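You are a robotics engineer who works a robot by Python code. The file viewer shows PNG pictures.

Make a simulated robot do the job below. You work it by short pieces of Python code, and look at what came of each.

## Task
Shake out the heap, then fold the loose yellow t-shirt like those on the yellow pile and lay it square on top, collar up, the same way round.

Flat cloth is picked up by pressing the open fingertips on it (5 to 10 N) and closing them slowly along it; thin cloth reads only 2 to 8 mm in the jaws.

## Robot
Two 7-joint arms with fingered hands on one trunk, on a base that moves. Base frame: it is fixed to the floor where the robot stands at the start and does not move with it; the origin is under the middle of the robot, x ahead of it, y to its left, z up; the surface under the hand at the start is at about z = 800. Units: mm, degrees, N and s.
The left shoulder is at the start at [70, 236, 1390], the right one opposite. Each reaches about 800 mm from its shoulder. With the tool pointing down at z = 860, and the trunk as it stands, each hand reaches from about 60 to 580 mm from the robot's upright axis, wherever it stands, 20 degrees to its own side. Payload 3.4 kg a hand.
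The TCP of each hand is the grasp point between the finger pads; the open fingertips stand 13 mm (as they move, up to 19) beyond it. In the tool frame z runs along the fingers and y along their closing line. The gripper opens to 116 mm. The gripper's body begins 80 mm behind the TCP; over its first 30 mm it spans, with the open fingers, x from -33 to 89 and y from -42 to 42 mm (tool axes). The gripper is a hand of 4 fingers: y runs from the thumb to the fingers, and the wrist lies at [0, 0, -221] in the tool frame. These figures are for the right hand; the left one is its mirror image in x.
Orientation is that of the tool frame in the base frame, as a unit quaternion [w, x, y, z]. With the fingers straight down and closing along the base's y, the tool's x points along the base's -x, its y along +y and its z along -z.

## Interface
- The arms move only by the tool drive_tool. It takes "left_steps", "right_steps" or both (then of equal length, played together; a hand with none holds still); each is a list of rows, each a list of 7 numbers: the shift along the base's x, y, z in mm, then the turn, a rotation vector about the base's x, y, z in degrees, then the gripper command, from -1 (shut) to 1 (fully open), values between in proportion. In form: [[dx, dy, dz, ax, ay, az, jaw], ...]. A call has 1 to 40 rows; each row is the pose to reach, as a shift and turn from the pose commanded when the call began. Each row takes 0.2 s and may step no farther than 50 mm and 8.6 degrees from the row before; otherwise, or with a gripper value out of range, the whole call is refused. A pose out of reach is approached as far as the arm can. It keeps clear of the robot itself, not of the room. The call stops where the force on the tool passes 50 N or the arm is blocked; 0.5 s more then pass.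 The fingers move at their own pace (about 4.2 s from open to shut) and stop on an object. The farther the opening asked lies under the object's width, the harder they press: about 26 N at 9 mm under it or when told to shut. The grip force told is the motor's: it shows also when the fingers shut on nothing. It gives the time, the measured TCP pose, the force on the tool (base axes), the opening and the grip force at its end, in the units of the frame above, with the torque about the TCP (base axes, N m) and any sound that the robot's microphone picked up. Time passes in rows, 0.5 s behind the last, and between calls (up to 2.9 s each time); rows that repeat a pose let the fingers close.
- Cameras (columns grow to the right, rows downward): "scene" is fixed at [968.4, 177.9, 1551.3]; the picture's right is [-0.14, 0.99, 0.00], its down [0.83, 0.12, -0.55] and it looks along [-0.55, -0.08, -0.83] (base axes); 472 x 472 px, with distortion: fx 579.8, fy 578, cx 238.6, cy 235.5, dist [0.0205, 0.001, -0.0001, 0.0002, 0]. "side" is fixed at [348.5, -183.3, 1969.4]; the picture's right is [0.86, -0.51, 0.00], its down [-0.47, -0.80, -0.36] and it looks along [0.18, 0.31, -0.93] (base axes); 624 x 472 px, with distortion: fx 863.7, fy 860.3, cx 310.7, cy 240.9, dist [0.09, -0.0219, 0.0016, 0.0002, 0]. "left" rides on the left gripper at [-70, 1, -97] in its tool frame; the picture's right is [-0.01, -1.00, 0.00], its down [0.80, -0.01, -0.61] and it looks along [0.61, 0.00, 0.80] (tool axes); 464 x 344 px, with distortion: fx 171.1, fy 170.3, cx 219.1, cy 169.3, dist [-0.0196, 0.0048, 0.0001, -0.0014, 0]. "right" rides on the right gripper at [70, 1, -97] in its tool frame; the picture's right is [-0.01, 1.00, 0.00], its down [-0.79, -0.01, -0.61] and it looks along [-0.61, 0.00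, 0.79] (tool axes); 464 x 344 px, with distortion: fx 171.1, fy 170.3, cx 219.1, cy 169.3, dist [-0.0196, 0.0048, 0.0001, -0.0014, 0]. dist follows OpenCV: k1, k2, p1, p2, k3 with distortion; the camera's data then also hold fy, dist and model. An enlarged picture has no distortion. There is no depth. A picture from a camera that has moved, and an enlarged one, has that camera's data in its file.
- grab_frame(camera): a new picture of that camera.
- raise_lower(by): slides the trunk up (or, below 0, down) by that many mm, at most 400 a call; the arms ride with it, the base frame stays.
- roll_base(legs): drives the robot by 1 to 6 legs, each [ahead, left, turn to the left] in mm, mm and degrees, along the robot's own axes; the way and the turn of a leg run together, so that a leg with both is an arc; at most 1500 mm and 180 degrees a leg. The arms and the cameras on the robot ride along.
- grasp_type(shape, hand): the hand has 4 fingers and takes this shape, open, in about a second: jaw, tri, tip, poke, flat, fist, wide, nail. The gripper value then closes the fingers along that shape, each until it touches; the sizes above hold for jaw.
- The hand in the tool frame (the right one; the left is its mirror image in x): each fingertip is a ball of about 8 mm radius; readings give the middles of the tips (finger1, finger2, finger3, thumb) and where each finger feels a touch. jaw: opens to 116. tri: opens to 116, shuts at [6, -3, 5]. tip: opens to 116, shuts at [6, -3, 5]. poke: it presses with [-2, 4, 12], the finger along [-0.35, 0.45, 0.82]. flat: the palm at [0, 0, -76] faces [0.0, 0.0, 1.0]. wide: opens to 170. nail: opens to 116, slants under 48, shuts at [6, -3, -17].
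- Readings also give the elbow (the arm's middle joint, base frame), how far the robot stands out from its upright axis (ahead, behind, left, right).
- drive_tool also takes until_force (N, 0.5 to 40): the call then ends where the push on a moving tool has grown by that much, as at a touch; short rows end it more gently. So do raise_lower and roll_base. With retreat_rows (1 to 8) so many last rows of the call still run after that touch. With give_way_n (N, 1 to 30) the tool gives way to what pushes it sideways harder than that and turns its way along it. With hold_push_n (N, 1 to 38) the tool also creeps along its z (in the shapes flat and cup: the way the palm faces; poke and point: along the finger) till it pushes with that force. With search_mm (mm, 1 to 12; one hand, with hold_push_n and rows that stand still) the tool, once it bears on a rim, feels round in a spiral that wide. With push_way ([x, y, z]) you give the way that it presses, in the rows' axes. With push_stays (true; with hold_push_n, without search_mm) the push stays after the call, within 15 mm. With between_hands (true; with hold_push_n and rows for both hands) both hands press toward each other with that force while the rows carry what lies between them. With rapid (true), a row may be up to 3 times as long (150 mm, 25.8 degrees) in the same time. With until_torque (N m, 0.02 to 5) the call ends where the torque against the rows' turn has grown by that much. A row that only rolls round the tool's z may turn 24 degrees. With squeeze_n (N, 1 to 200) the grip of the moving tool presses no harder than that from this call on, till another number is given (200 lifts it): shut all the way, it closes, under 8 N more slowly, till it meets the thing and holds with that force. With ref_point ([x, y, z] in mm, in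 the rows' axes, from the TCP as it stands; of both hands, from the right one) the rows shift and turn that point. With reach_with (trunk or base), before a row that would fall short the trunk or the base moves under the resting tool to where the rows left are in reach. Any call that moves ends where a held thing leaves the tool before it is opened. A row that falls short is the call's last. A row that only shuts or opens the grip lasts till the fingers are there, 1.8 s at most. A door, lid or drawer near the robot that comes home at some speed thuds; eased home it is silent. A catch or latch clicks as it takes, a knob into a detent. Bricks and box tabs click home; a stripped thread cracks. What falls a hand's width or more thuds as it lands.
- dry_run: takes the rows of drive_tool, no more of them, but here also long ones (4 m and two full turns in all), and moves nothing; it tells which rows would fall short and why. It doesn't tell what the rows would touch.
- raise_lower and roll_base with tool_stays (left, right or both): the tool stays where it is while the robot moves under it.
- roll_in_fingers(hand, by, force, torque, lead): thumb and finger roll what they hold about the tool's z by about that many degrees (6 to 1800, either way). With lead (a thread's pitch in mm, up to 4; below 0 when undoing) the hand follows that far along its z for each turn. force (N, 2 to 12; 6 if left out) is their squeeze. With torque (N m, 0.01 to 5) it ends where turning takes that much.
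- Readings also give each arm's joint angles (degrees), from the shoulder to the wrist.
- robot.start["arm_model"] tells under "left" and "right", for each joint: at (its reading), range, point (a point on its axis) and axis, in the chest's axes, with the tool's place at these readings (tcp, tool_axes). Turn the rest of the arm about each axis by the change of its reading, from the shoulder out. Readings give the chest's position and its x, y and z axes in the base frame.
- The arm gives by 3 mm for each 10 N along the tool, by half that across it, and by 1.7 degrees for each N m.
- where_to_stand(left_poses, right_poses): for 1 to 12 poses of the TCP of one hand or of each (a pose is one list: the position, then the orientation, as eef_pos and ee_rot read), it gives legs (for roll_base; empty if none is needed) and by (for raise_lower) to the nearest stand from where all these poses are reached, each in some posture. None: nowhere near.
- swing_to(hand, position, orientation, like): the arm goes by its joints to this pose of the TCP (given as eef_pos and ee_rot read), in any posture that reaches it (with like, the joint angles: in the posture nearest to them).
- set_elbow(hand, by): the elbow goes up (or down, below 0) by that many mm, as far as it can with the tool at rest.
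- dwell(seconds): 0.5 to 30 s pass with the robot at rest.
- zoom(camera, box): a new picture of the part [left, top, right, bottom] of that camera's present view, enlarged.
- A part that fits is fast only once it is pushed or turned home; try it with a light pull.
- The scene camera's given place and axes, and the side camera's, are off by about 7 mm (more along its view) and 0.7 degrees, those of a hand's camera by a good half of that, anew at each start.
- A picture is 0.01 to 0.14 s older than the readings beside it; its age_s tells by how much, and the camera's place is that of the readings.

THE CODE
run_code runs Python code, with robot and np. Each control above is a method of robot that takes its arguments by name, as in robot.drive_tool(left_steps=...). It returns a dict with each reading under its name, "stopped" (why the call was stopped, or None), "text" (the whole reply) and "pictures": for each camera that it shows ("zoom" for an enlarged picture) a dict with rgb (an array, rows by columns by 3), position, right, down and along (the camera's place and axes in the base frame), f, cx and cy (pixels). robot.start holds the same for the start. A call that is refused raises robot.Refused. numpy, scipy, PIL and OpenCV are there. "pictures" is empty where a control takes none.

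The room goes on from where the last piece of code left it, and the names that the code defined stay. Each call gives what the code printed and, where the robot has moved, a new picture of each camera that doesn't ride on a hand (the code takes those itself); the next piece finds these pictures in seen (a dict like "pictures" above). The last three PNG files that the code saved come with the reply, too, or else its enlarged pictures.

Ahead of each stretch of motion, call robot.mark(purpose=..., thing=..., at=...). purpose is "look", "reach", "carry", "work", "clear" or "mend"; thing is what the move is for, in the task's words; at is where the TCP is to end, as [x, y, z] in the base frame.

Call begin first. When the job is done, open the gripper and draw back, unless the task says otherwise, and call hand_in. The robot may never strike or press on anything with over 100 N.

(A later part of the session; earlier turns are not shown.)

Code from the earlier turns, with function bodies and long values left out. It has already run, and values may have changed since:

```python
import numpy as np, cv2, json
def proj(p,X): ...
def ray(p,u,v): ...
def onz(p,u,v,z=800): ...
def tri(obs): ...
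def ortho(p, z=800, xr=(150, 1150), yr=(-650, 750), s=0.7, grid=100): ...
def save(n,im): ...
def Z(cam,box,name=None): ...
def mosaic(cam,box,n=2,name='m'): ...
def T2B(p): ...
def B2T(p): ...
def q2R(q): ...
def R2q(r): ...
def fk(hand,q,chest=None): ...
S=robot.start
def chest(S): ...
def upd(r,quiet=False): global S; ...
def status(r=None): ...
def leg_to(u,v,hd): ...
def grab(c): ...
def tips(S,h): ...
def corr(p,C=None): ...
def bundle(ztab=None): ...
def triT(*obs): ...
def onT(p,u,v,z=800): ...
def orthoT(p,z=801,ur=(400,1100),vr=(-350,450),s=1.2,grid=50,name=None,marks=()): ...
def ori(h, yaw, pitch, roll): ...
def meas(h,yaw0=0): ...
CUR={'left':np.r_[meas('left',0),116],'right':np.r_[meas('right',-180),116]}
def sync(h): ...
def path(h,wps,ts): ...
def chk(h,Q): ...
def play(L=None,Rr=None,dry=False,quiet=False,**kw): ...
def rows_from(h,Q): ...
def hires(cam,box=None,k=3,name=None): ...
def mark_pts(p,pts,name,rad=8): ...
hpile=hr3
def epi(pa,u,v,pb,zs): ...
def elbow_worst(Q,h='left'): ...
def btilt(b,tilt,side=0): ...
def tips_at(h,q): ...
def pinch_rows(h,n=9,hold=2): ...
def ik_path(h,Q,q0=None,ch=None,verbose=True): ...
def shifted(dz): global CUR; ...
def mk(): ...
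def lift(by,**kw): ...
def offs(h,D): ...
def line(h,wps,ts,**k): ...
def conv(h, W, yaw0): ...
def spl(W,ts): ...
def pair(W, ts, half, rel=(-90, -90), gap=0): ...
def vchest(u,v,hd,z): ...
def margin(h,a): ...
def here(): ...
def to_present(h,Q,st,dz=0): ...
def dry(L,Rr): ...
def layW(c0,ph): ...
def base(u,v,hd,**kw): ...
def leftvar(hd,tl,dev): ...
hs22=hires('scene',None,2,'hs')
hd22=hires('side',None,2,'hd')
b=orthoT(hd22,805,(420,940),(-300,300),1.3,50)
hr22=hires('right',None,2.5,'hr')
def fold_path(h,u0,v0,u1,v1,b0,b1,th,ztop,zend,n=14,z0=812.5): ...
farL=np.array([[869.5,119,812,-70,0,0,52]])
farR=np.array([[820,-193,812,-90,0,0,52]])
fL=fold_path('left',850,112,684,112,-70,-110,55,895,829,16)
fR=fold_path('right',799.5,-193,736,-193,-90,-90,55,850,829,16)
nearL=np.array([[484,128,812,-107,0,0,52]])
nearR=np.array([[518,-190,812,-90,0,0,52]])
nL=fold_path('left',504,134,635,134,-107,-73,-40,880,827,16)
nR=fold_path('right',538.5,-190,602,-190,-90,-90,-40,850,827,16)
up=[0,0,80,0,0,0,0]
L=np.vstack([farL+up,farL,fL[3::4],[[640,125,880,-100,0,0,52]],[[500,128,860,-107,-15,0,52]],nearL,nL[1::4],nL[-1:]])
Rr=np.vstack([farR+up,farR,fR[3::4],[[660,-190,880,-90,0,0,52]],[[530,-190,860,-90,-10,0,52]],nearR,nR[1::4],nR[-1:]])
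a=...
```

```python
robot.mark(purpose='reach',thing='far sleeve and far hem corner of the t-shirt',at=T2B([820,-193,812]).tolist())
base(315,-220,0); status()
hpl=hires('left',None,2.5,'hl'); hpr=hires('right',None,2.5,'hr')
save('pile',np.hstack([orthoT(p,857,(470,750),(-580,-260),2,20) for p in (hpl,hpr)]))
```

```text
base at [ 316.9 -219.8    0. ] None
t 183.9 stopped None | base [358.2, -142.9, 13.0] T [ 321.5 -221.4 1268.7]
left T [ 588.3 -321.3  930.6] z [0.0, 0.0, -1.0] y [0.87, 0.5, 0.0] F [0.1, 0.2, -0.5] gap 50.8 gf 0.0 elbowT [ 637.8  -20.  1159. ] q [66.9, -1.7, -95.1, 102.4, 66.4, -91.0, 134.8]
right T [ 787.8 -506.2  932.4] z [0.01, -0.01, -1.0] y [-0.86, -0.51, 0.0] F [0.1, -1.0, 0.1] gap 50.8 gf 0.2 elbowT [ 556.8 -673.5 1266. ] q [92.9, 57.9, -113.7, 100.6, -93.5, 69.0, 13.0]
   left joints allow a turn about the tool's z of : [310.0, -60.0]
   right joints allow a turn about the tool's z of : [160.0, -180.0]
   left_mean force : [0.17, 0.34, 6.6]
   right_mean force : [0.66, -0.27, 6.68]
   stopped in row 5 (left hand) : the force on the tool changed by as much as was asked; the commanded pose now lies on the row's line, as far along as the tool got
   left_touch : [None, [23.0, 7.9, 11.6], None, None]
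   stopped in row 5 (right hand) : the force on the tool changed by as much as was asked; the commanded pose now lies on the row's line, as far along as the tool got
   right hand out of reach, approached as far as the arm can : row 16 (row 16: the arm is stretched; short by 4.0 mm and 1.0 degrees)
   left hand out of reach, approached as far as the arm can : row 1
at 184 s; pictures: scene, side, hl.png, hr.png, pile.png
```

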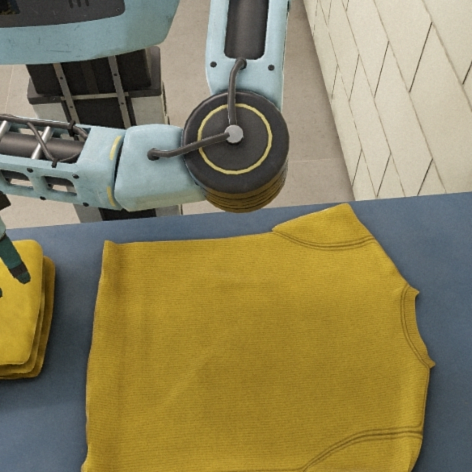

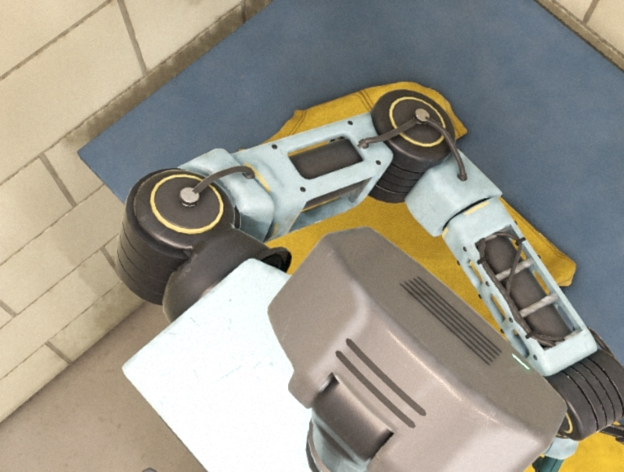

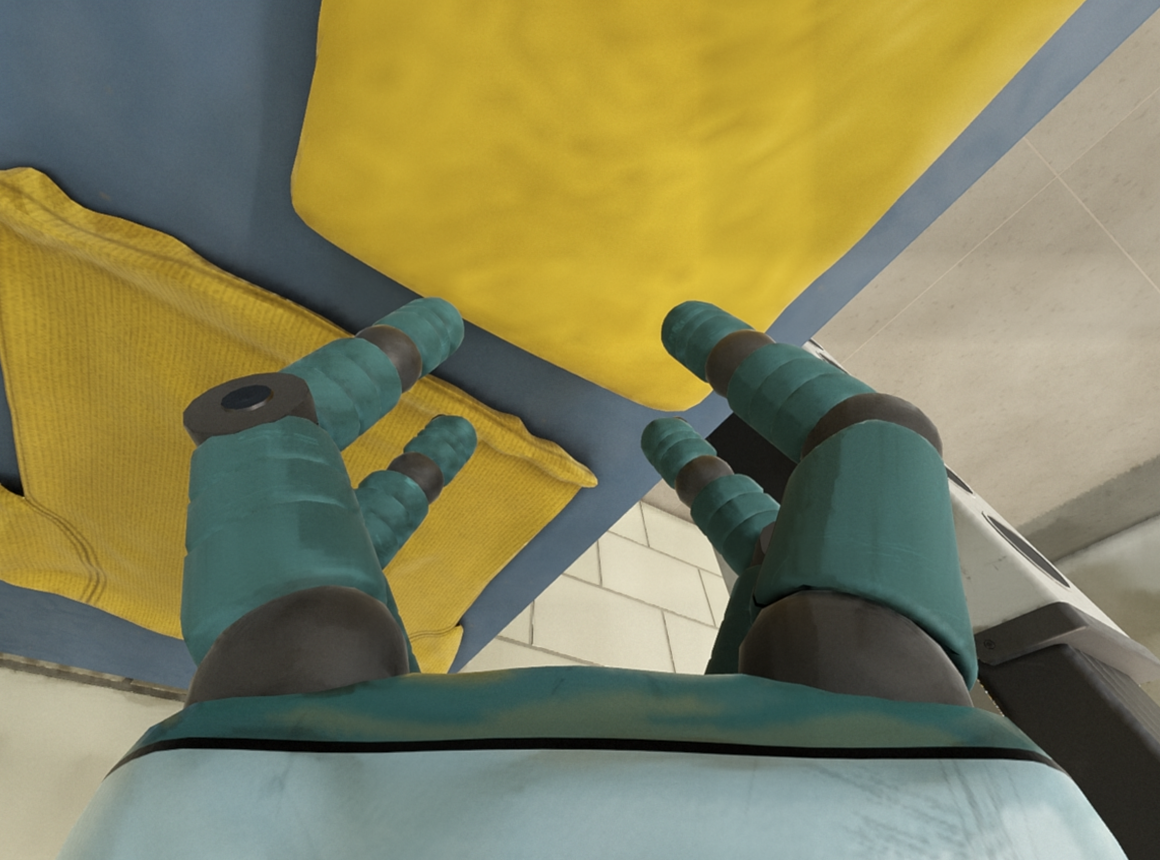

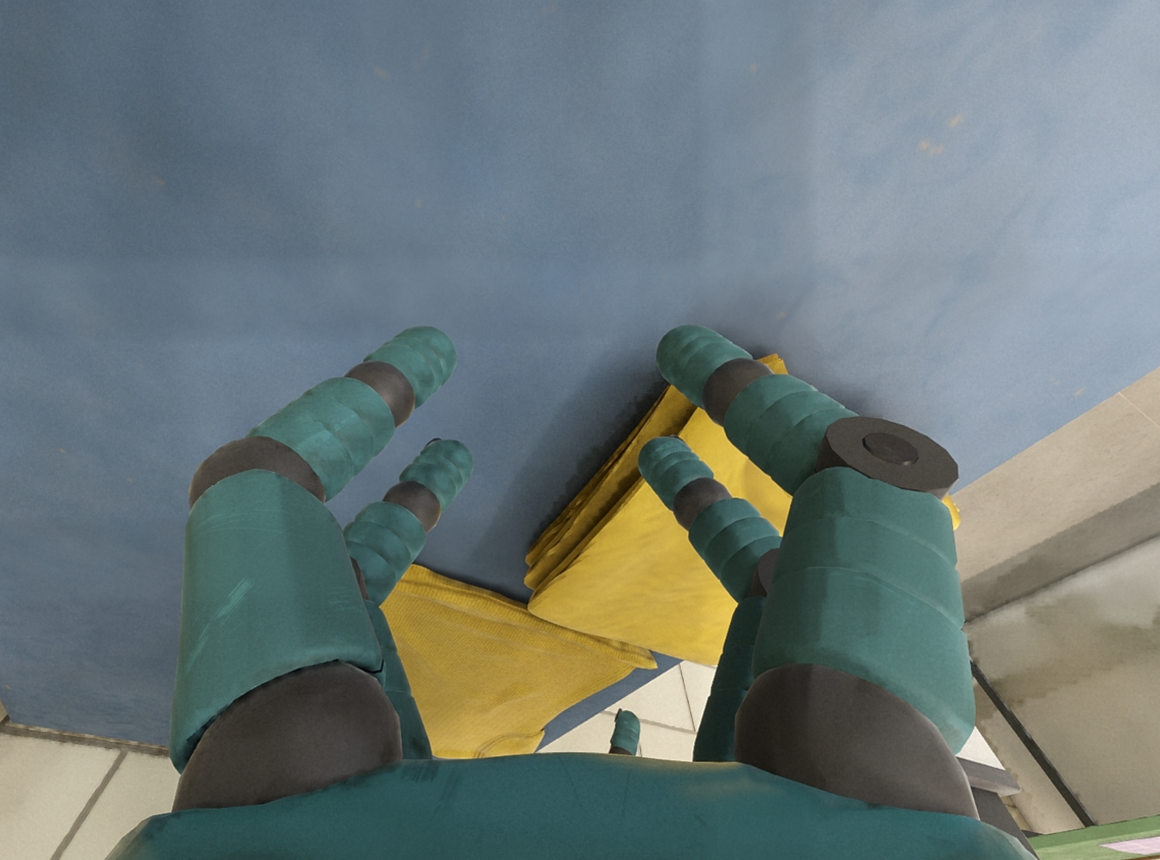

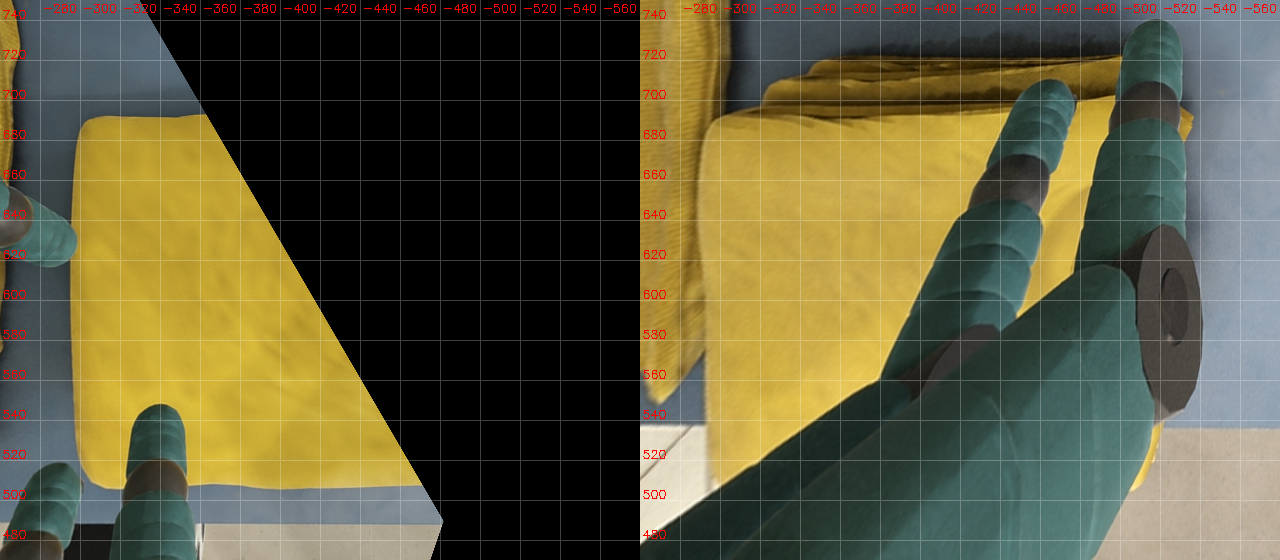

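```python
gL=np.r_[869.5,119,812,-70,0,0,52]; gR=np.r_[820,-190,812,-90,0,0,52]
QL=path('left',[[740,-90,935,-65,0,0,52],[862,108,880,-70,0,0,52],gL+[0,0,28,0,0,0,0]],[10,19,23])
QR=path('right',[[803,-350,935,-75,0,0,52],[818,-200,885,-89,0,0,52],gR+[0,0,28,0,0,0,0]],[10,19,23])
print(chk('left',QL),dry(QL,QR)); a=ik_path('left',QL)
r=play(QL,QR)
a=hires('left',[80,40,400,280],2.5); b=hires('right',[80,40,400,280],2.5)
mark_pts(a,tips_at('left',gL),'a'); mark_pts(b,tips_at('right',gR),'b')
```

```text
(np.float64(36.8), np.float64(0.7)) every row is in reach
left end q [ 66.6  41.  -89.9  56.6  83.4 -67.6  36.8] elbow [ 593.8  172.3 1180.2] max elbow v 205 min elbow z 1161 err 0.4
t 190.1 stopped None | base [358.3, -142.9, 13.0] T [ 323.  -218.5 1268.7]
left T [870.  118.4 839.6] z [-0.0, -0.0, -1.0] y [0.94, 0.34, -0.0] F [0.0, 0.6, -0.3] gap 51.0 gf 0.1 elbowT [ 591.3  178.6 1180. ] q [66.2, 42.0, -88.8, 59.1, 82.1, -68.2, 38.1]
right T [ 820.1 -190.7  840. ] z [-0.0, -0.0, -1.0] y [-1.0, -0.0, 0.0] F [0.8, -0.4, -0.1] gap 50.8 gf 0.0 elbowT [ 647.6 -413.3 1186. ] q [74.3, -3.1, -109.0, 52.4, -92.2, 66.2, 58.6]
   left joints allow a turn about the tool's z of : [210.0, -130.0]
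   right joints allow a turn about the tool's z of : [110.0, -230.0]
["left joints allow a turn about the tool's z of: [210.0, -130.0]", "right joints allow a turn about the tool's z of: [110.0, -230.0]"]
at 190 s; pictures: scene, side, a.png, b.png
```

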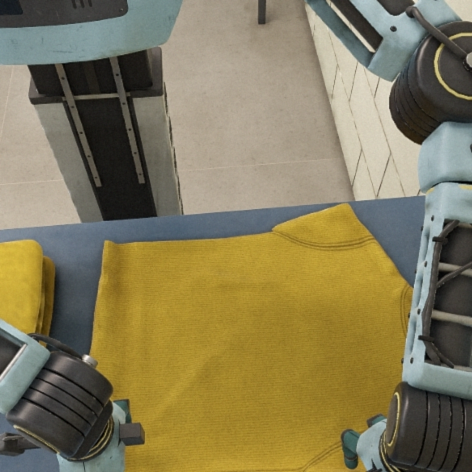

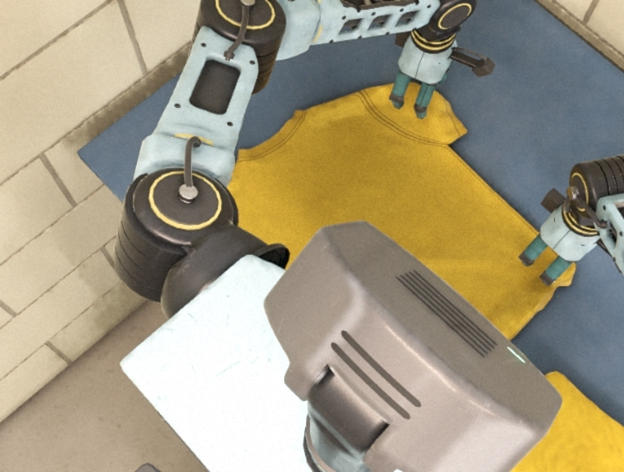

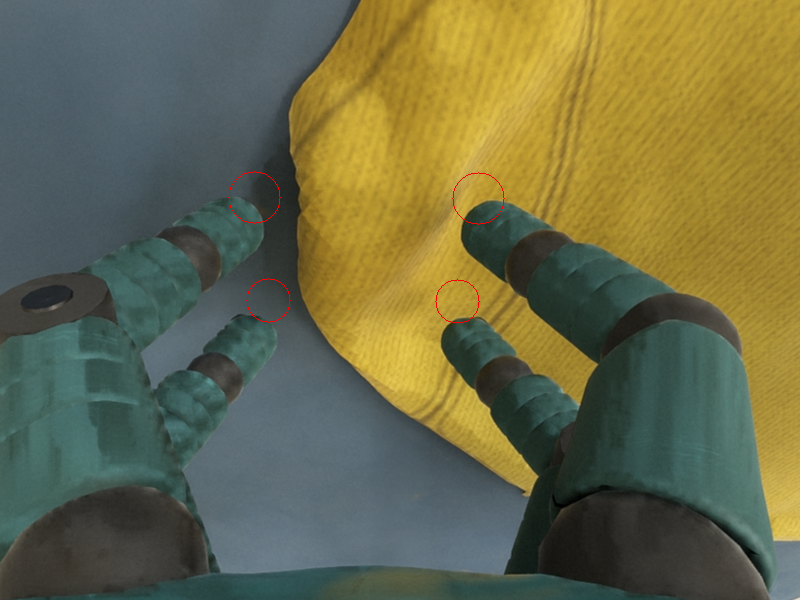

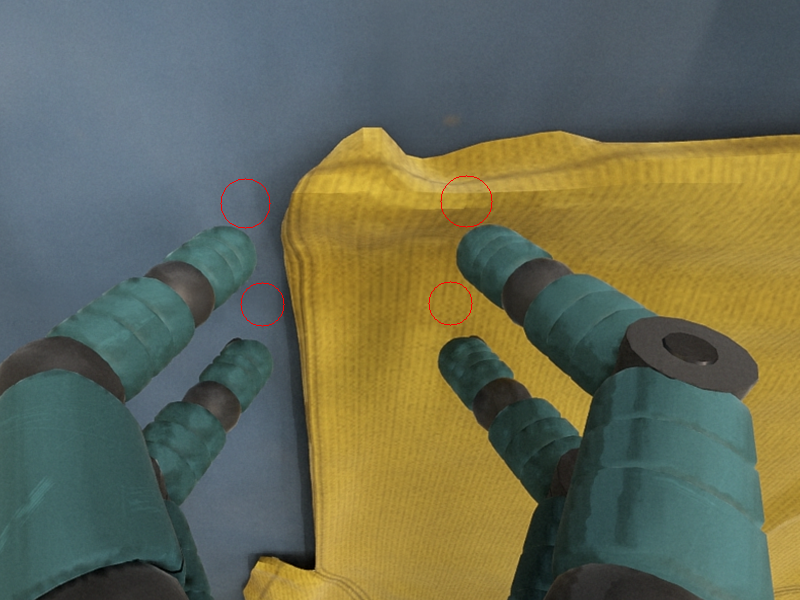

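```python
gL=np.r_[867,118,812.5,-70,0,0,52]; gR=np.r_[817.5,-180,812.5,-90,0,0,52]
r=play(path('left',[gL+[0,0,6,0,0,0,0],gL],[4,7]),path('right',[gR+[0,0,6,0,0,0,0],gR],[4,7]))
def pinch_in(h,d,n=12,hold=3,gend=11):
    c=CUR[h]; g=np.r_[np.linspace(c[6],gend,n+1)[1:],np.zeros(hold)]
    sh=(c[6]-np.maximum(g,gend))/2; Q=np.repeat(c[None],n+hold,0); Q[:,6]=g; Q[:,0]+=sh*d[0]; Q[:,1]+=sh*d[1]; return Q
r=play(pinch_in('left',(-0.94,-0.34)),pinch_in('right',(-1,0)),hold_push_n=6)
hl7=hires('left',[80,20,380,280],2.2); hr7=hires('right',[80,20,380,280],2.2); save('g',np.hstack([hl7['rgb'],hr7['rgb']]))
hd23=hires('side',[220,40,624,340],3,'hd')
```

```text
t 192.1 stopped None | base [358.3, -142.9, 13.0] T [ 321.6 -218.8 1268.9]
left T [867.4 117.5 814.3] z [-0.0, -0.0, -1.0] y [0.94, 0.34, -0.01] F [0.5, 1.1, 3.9] gap 51.0 gf 0.0 elbowT [ 593.7  166.7 1166. ] q [63.4, 39.2, -88.5, 54.0, 82.0, -65.6, 36.1]
right T [ 817.7 -180.4  814.2] z [-0.01, 0.0, -1.0] y [-1.0, -0.0, 0.01] F [1.1, -0.9, 7.0] gap 50.8 gf 0.1 elbowT [ 635.8 -389.  1168. ] q [69.8, -8.4, -109.3, 42.5, -92.1, 64.7, 54.7]
   left joints allow a turn about the tool's z of : [200.0, -130.0]
   right joints allow a turn about the tool's z of : [110.0, -220.0]
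["left joints allow a turn about the tool's z of: [200.0, -130.0]", "right joints allow a turn about the tool's z of: [110.0, -220.0]"]
t 195.8 stopped None | base [358.3, -142.9, 13.0] T [ 321.5 -219.  1268.8]
left T [847.9 110.3 812.3] z [-0.0, -0.0, -1.0] y [0.94, 0.34, -0.0] F [2.3, 0.9, 6.4] gap 13.6 gf 26.3 elbowT [ 581.3  184.  1168. ] q [62.4, 43.5, -89.0, 63.0, 79.8, -64.8, 41.4]
right T [ 797.  -180.4  812. ] z [0.0, 0.0, -1.0] y [-1.0, -0.0, -0.0] F [1.8, -0.3, 7.6] gap 14.5 gf 25.9 elbowT [ 641.9 -406.8 1171. ] q [71.1, -4.6, -110.9, 52.5, -94.3, 63.4, 61.7]
   left_mean force : [2.03, 1.04, 6.54]
   right_mean force : [2.19, 0.12, 6.4]
   left joints allow a turn about the tool's z of : [210.0, -130.0]
   right joints allow a turn about the tool's z of : [110.0, -230.0]
['left_mean force: [2.03, 1.04, 6.54]', 'right_mean force: [2.19, 0.12, 6.4]', "left joints allow a turn about the tool's z of: [210.0, -130.0]", "right joints allow a turn about the tool's z of: [110.0, -230.0]"]
at 196 s; pictures: scene, side, g.png, hd.png
```

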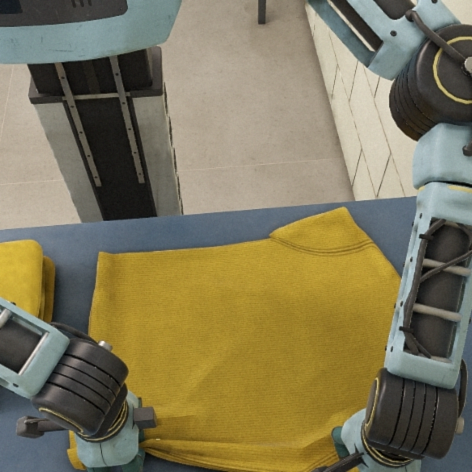

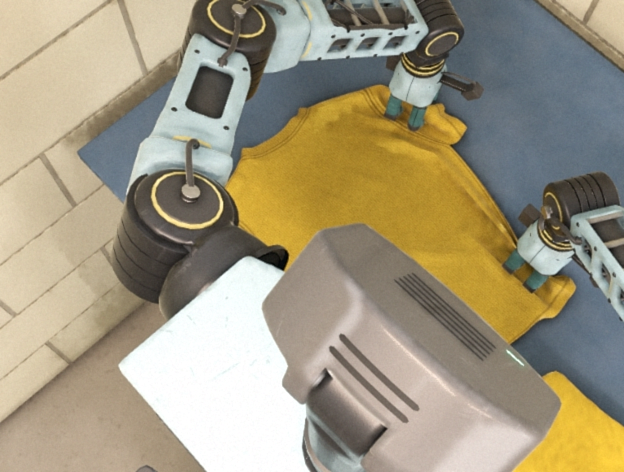

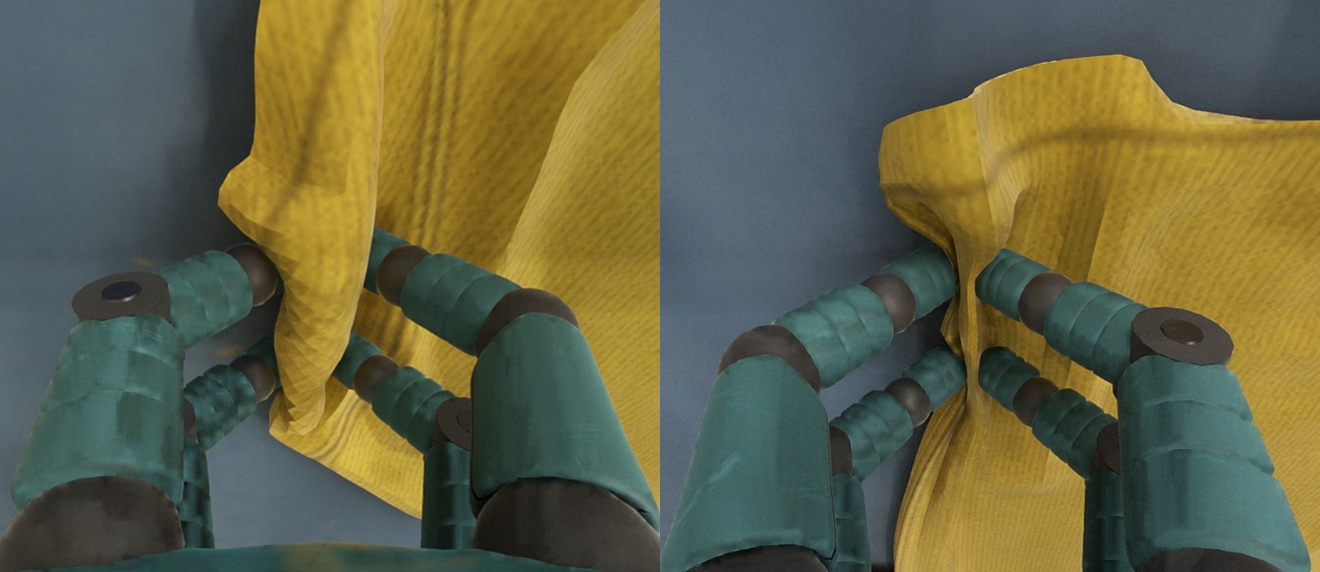

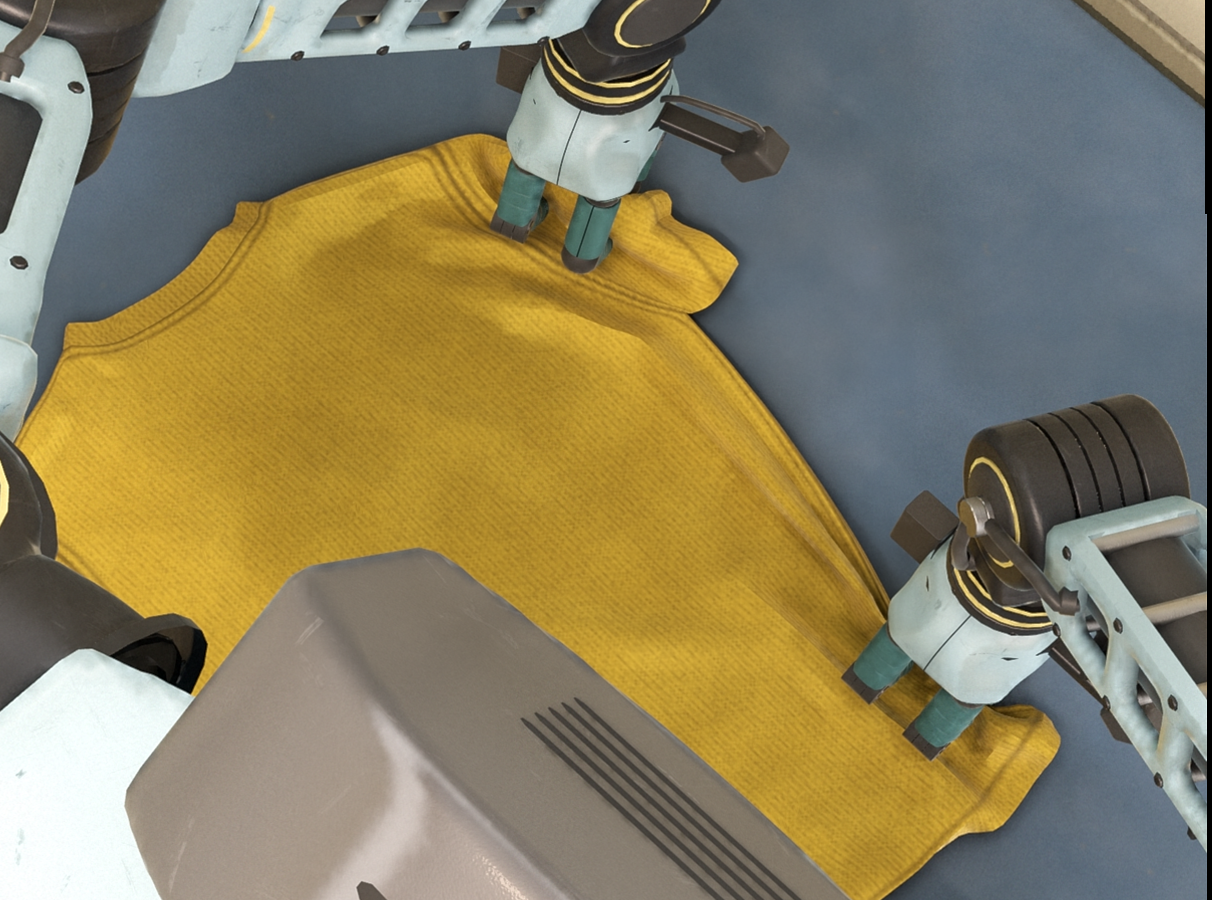

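```python
hs23=hires('scene',None,2)
def both(ps,name='o',z=805,ur=(420,940),vr=(-300,300),s=1.3,grid=50,marks=()): save(name,np.hstack([orthoT(p,z,ur,vr,s,grid,marks=marks) for p in ps]))
both([hs23,hd23]); print([B2T(x) for x in tips(S,'left')],[B2T(x) for x in tips(S,'right')])
```

```text
[array([859.7,  94.5, 811.7]), array([850.1, 130.8, 810.9]), array([834.9, 125.9, 810.3]), array([843.5,  88.2, 811.1])] [array([ 791.7, -199.6,  811.3]), array([ 790.6, -160.8,  810.2]), array([ 807.5, -161. ,  809.6]), array([ 808.5, -199.6,  809.1])]
at 196 s; pictures: o.png
```

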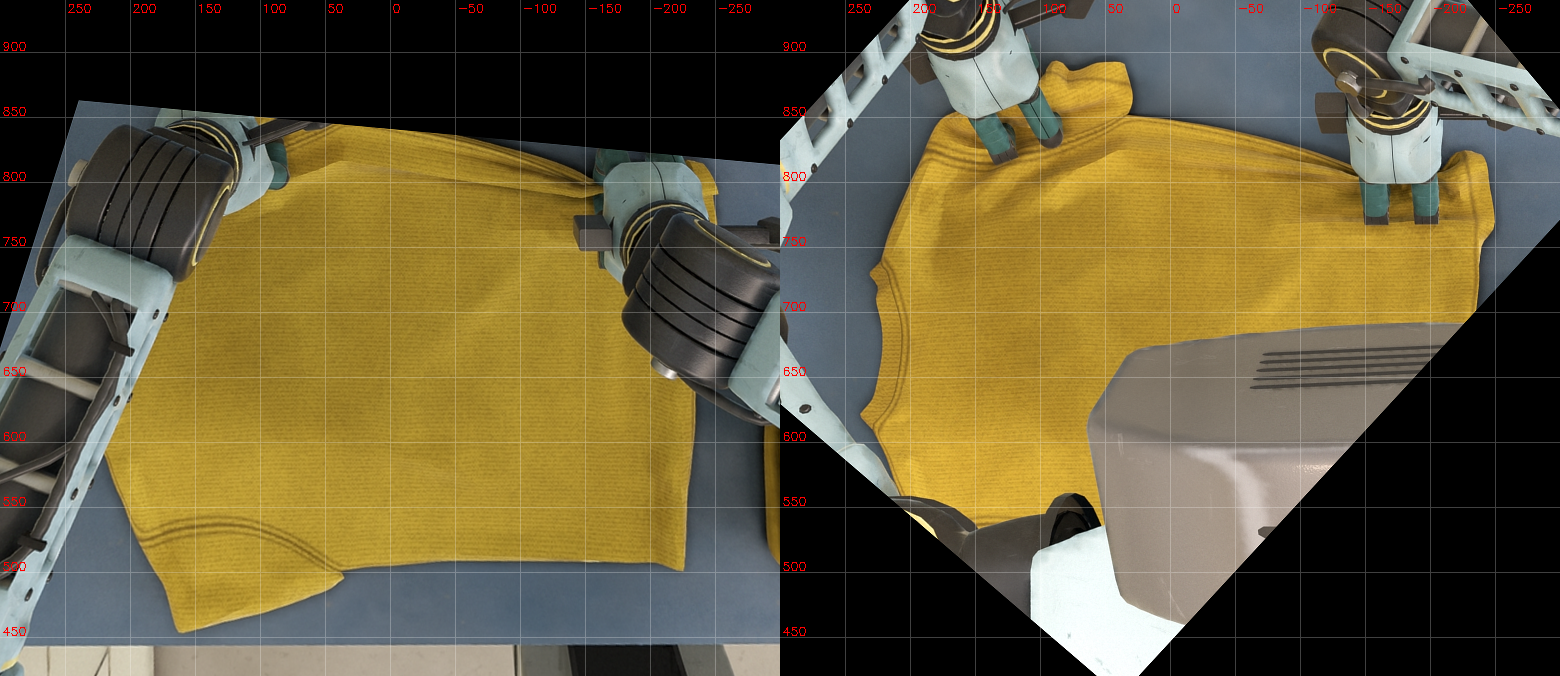

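```python
def fold2(h,u1,v1,psi0,psi1,th,ztop,zend,n=16,rel=-90):
    c=CUR[h]; s=np.arange(1,n+1)/n; e=s*s*(3-2*s); a=np.pi*e
    k=(1-np.cos(a))/2*0.6+e*0.4
    z=c[2]+(zend-c[2])*e+(ztop-(c[2]+zend)/2)*np.sin(a)
    return conv(h,np.c_[c[0]+(u1-c[0])*k,c[1]+(v1-c[1])*k,z,psi0+(psi1-psi0)*k,th*e,np.full(n,rel),np.zeros(n)],c[3])
QL=fold2('left',691,112,20,-15,55,892,830,18); QR=fold2('right',748,-180,0,0,55,848,829,18)
print(chk('left',QL),dry(QL,QR))
robot.mark(purpose='work',thing='fold the far side and sleeve of the t-shirt over its back',at=T2B(QR[-1,:3]).tolist())
r=play(QL,QR)
hs24=hires('scene',None,2,'hs'); hd24=hires('side',[220,40,624,340],3,'hd')
hl7=hires('left',None,1.5); hr7=hires('right',None,1.5); save('g',np.hstack([hl7['rgb'],hr7['rgb']]))
```

```text
(np.float64(18.1), np.float64(6.0)) every row is in reach
t 199.9 stopped None | base [358.3, -142.9, 13.0] T [ 321.  -217.8 1269. ]
left T [690.6 112.2 827.5] z [0.79, -0.21, -0.57] y [0.56, -0.15, 0.82] F [0.1, 1.6, 0.7] gap 13.4 gf 25.3 elbowT [ 417.7  284.3 1215. ] q [35.3, 83.0, -104.3, 113.5, -65.0, -36.4, 135.6]
right T [ 747.5 -180.   826.7] z [0.82, -0.01, -0.57] y [-0.57, -0.0, -0.82] F [0.2, 1.6, 0.3] gap 13.6 gf 25.2 elbowT [ 634.9 -388.8 1165. ] q [71.5, -9.9, -137.2, 88.5, -161.3, 83.4, 137.3]
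   left joints allow a turn about the tool's z of : [310.0, -30.0]
   right joints allow a turn about the tool's z of : [30.0, -320.0]
["left joints allow a turn about the tool's z of: [310.0, -30.0]", "right joints allow a turn about the tool's z of: [30.0, -320.0]"]
at 200 s; pictures: scene, side, hs.png, hd.png, g.png
```

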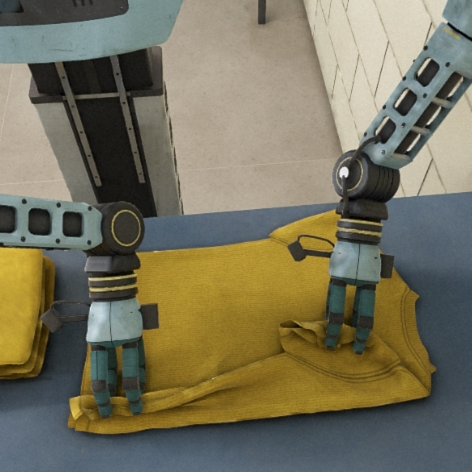

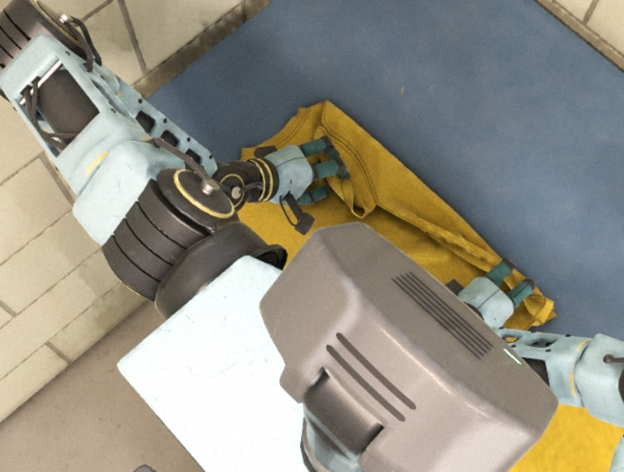

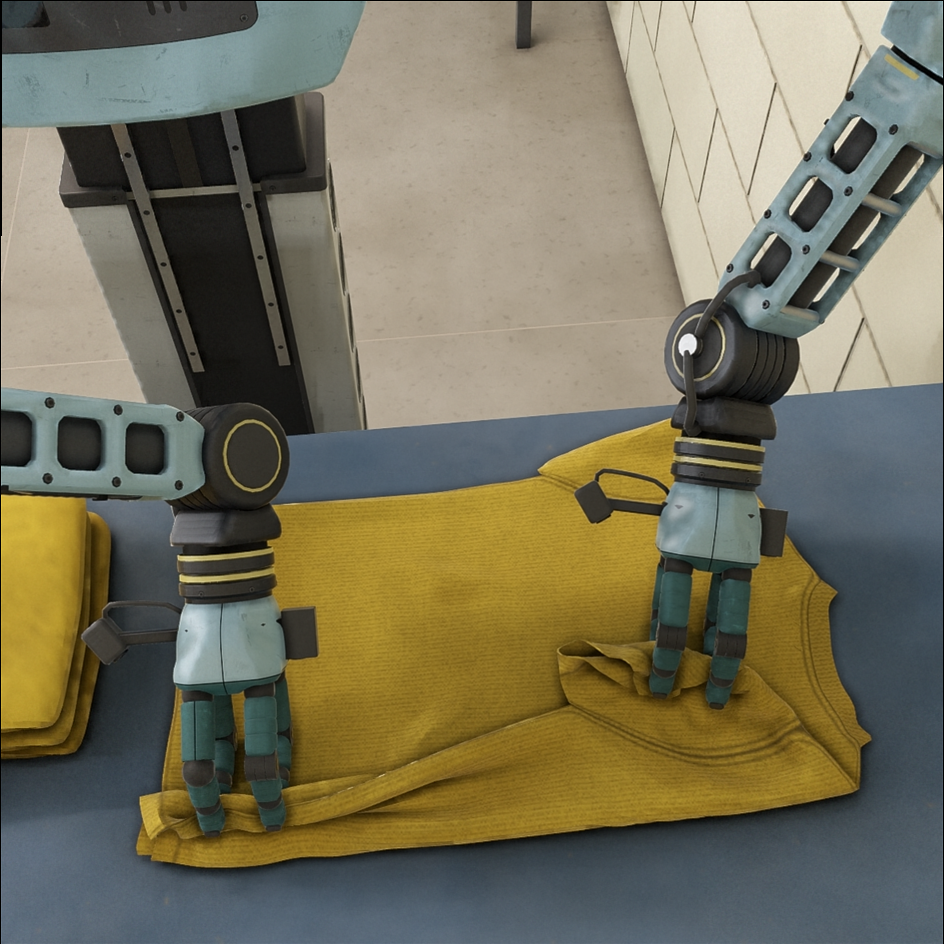

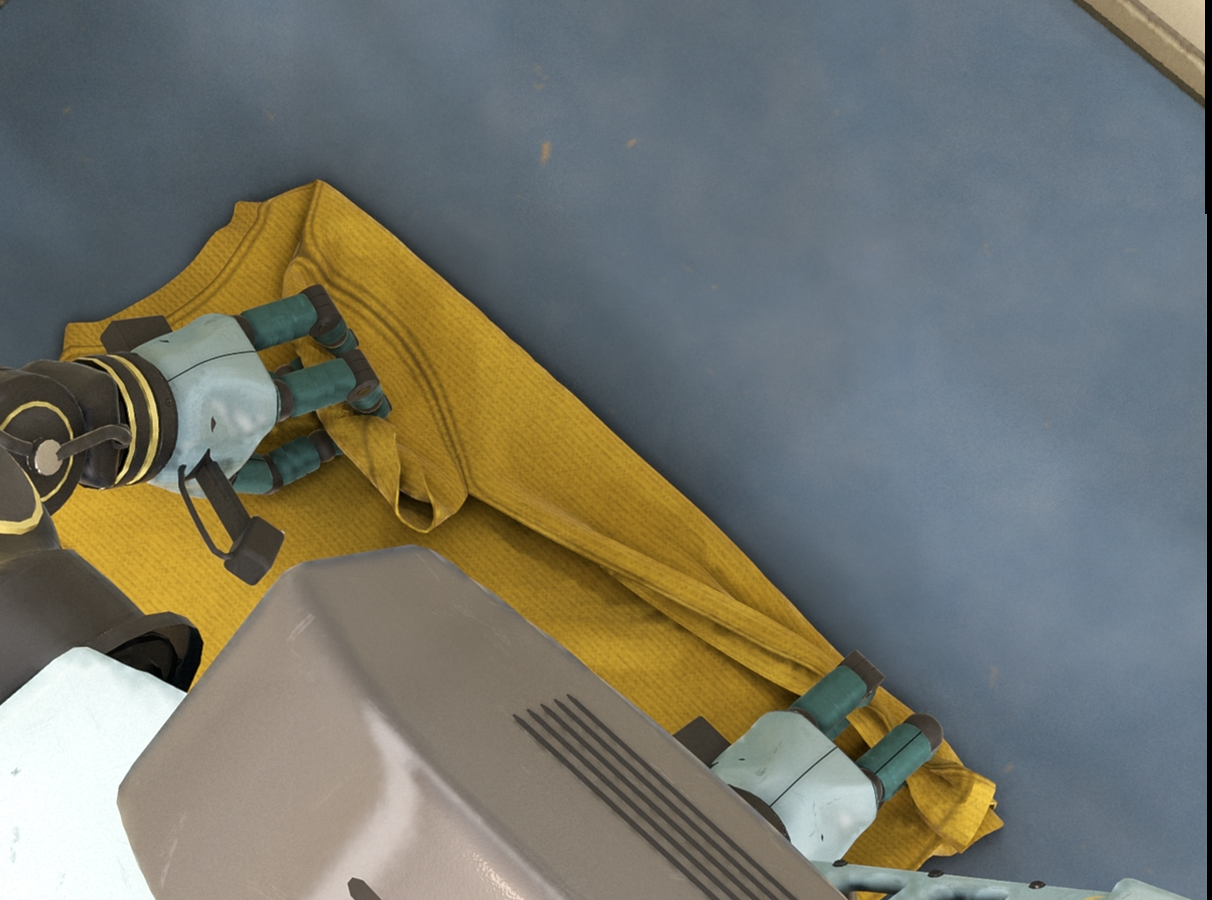

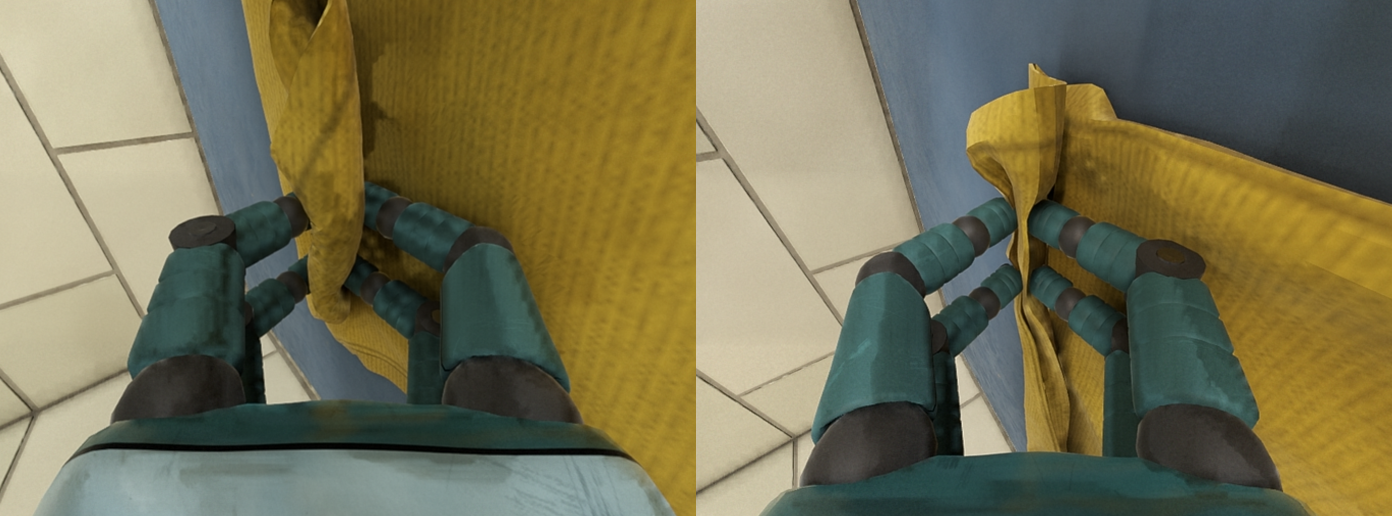

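```python
import inspect
status()
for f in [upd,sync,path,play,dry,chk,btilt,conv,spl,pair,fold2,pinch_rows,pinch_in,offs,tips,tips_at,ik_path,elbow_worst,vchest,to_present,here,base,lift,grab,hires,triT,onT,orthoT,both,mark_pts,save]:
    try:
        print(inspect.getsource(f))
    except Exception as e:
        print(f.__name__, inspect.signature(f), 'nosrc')
print(CUR)
```

```text
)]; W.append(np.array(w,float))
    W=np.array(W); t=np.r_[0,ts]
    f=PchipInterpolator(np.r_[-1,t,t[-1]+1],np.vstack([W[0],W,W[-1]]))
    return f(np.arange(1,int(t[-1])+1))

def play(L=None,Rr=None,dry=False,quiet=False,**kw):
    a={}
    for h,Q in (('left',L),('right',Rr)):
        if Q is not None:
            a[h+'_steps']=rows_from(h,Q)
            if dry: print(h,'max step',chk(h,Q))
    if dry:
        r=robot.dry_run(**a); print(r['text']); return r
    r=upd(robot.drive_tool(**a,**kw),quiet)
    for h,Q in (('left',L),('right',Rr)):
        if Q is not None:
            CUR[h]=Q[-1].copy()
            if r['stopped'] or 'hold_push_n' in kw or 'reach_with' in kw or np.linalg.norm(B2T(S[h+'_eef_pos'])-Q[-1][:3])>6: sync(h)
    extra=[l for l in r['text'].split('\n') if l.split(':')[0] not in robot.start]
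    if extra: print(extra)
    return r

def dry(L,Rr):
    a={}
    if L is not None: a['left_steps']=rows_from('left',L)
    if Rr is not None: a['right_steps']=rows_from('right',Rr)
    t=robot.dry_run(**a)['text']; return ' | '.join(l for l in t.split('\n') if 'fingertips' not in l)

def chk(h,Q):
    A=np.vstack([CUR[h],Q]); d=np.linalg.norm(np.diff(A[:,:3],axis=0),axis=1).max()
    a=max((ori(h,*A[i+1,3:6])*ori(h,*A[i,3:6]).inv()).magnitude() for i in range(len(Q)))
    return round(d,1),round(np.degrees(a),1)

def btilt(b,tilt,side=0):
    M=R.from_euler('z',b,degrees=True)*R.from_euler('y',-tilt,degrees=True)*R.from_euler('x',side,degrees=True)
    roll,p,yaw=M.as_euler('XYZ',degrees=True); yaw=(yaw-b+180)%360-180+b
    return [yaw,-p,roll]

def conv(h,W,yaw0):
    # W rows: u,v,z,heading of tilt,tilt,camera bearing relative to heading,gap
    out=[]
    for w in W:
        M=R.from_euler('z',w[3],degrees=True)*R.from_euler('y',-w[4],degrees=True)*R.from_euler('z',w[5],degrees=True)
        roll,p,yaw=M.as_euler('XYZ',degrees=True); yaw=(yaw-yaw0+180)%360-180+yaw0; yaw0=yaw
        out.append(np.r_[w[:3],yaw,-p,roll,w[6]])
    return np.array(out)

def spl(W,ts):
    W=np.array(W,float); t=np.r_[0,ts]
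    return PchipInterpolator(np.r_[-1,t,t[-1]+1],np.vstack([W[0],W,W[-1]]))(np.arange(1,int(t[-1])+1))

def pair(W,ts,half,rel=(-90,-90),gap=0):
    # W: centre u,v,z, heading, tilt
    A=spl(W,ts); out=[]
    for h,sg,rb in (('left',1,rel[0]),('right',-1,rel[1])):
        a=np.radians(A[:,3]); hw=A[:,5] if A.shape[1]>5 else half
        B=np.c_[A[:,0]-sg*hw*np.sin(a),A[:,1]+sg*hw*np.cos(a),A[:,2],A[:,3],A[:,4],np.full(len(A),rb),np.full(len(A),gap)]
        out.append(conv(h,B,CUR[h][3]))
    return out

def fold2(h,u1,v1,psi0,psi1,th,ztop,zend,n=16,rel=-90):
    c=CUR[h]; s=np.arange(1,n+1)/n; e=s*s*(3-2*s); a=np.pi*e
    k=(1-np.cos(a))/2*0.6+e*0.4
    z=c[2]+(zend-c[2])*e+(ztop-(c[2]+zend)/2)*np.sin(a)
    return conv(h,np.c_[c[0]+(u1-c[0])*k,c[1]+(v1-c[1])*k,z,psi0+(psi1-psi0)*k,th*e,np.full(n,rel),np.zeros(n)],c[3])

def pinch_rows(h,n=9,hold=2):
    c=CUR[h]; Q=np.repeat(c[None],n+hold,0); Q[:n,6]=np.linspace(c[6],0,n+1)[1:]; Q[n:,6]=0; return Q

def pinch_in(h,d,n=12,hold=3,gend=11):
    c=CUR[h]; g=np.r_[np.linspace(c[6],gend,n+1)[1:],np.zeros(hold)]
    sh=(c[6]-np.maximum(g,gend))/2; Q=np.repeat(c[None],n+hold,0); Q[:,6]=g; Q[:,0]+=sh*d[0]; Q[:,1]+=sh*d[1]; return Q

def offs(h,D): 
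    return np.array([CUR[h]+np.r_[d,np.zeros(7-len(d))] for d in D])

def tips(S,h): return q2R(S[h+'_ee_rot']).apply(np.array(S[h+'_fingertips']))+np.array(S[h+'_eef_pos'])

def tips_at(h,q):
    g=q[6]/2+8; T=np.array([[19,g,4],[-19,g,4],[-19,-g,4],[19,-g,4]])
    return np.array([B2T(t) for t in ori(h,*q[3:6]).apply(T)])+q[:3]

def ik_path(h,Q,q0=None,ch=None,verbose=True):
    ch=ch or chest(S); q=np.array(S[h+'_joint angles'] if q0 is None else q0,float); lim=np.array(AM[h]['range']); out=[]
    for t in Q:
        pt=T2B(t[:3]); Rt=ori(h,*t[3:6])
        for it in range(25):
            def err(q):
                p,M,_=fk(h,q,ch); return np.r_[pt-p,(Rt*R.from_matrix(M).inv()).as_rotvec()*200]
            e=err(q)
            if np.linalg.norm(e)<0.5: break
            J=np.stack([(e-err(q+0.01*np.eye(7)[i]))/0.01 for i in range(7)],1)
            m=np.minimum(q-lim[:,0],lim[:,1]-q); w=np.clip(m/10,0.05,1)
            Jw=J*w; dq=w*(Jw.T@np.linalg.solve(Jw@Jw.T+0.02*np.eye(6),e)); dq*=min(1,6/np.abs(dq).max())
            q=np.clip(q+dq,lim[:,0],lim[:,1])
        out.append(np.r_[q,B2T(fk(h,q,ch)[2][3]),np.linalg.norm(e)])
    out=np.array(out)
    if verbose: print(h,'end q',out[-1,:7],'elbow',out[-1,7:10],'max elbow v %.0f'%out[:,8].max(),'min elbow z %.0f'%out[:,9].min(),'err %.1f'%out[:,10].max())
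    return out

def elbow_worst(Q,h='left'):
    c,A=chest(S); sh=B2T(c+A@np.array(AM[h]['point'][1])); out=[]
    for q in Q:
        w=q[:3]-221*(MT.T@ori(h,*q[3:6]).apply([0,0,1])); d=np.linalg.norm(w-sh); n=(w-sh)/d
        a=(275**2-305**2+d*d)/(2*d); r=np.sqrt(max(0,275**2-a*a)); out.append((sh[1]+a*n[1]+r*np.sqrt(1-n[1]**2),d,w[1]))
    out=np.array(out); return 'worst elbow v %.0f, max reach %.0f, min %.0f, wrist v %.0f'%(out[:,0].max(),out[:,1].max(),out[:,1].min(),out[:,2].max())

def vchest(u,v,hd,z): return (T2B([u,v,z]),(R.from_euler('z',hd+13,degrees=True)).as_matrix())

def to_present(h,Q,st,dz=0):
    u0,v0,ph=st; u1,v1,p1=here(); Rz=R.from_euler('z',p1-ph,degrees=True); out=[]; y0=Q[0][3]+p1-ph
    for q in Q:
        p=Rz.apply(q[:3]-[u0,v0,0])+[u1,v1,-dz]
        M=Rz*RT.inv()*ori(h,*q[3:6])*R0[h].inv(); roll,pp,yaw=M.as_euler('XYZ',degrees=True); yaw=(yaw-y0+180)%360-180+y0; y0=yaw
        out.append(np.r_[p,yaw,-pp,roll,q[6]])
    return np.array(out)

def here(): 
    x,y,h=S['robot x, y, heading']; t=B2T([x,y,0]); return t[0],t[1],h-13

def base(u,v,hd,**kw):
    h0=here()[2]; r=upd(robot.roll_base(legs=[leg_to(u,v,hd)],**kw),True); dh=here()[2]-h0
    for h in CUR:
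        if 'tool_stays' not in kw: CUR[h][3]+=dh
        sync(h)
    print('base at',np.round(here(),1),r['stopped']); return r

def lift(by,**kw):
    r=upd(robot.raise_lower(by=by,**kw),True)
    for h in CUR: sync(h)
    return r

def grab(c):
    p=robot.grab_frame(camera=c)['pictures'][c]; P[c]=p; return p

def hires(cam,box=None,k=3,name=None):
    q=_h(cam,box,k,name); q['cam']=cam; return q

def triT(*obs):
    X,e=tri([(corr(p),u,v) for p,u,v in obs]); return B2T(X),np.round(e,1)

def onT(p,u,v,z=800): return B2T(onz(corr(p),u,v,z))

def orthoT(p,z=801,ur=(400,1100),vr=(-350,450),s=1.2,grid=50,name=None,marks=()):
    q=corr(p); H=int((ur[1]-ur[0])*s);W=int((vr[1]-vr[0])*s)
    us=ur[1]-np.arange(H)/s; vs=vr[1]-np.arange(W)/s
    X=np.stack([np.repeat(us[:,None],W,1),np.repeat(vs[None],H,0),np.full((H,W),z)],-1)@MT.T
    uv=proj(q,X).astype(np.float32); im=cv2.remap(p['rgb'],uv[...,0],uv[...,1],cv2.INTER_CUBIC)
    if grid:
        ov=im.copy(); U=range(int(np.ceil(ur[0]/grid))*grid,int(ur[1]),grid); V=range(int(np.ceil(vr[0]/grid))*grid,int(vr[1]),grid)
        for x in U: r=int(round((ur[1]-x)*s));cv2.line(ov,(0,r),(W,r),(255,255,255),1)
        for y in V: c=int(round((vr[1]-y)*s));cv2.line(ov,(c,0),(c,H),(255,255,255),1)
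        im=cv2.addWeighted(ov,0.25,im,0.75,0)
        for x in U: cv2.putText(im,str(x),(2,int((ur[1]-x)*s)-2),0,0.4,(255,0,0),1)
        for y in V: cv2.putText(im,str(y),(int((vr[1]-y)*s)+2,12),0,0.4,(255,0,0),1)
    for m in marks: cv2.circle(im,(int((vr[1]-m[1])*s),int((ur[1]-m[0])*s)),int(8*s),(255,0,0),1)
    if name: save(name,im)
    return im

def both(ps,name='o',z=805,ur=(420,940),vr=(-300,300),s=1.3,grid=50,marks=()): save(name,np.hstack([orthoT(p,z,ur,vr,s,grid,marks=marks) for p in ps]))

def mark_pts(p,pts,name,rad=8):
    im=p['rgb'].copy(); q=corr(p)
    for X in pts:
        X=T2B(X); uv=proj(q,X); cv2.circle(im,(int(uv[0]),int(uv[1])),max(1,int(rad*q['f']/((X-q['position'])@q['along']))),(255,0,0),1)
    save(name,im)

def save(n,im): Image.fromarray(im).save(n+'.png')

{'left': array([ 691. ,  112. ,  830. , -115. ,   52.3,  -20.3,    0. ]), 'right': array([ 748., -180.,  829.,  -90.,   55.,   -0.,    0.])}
at 200 s; pictures: none, as the robot has not moved
```

```python
status()
print({k:(hs24[k] if k!='rgb' else hs24[k].shape) for k in hs24 if k in('rgb','f','cx','cy')}, hd24['rgb'].shape)
hs=hires('scene',name='hs'); hd=hires('side',name='hd')
both([hs,hd],'o',z=806,ur=(420,860),vr=(-330,300),s=1.4)
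```

```text
t 199.9 stopped None | base [358.3, -142.9, 13.0] T [ 321.  -217.8 1269. ]
left T [690.6 112.2 827.5] z [0.79, -0.21, -0.57] y [0.56, -0.15, 0.82] F [0.1, 1.6, 0.7] gap 13.4 gf 25.3 elbowT [ 417.7  284.3 1215. ] q [35.3, 83.0, -104.3, 113.5, -65.0, -36.4, 135.6]
right T [ 747.5 -180.   826.7] z [0.82, -0.01, -0.57] y [-0.57, -0.0, -0.82] F [0.2, 1.6, 0.3] gap 13.6 gf 25.2 elbowT [ 634.9 -388.8 1165. ] q [71.5, -9.9, -137.2, 88.5, -161.3, 83.4, 137.3]
   left joints allow a turn about the tool's z of : [310.0, -30.0]
   right joints allow a turn about the tool's z of : [30.0, -320.0]
   left_mean force : [2.03, 1.04, 6.54]
   right_mean force : [2.19, 0.12, 6.4]
   stopped in row 5 (left hand) : the force on the tool changed by as much as was asked; the commanded pose now lies on the row's line, as far along as the tool got
   left_touch : [None, [23.0, 7.9, 11.6], None, None]
   stopped in row 5 (right hand) : the force on the tool changed by as much as was asked; the commanded pose now lies on the row's line, as far along as the tool got
   right hand out of reach, approached as far as the arm can : row 16 (row 16: the arm is stretched; short by 4.0 mm and 1.0 degrees)
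   left hand out of reach, approached as far as the arm can : row 1
{'f': 1159.6, 'cx': 477.2, 'cy': 471.0, 'rgb': (944, 944, 3)} (900, 1212, 3)
at 200 s; pictures: hs.png, hd.png, o.png
```

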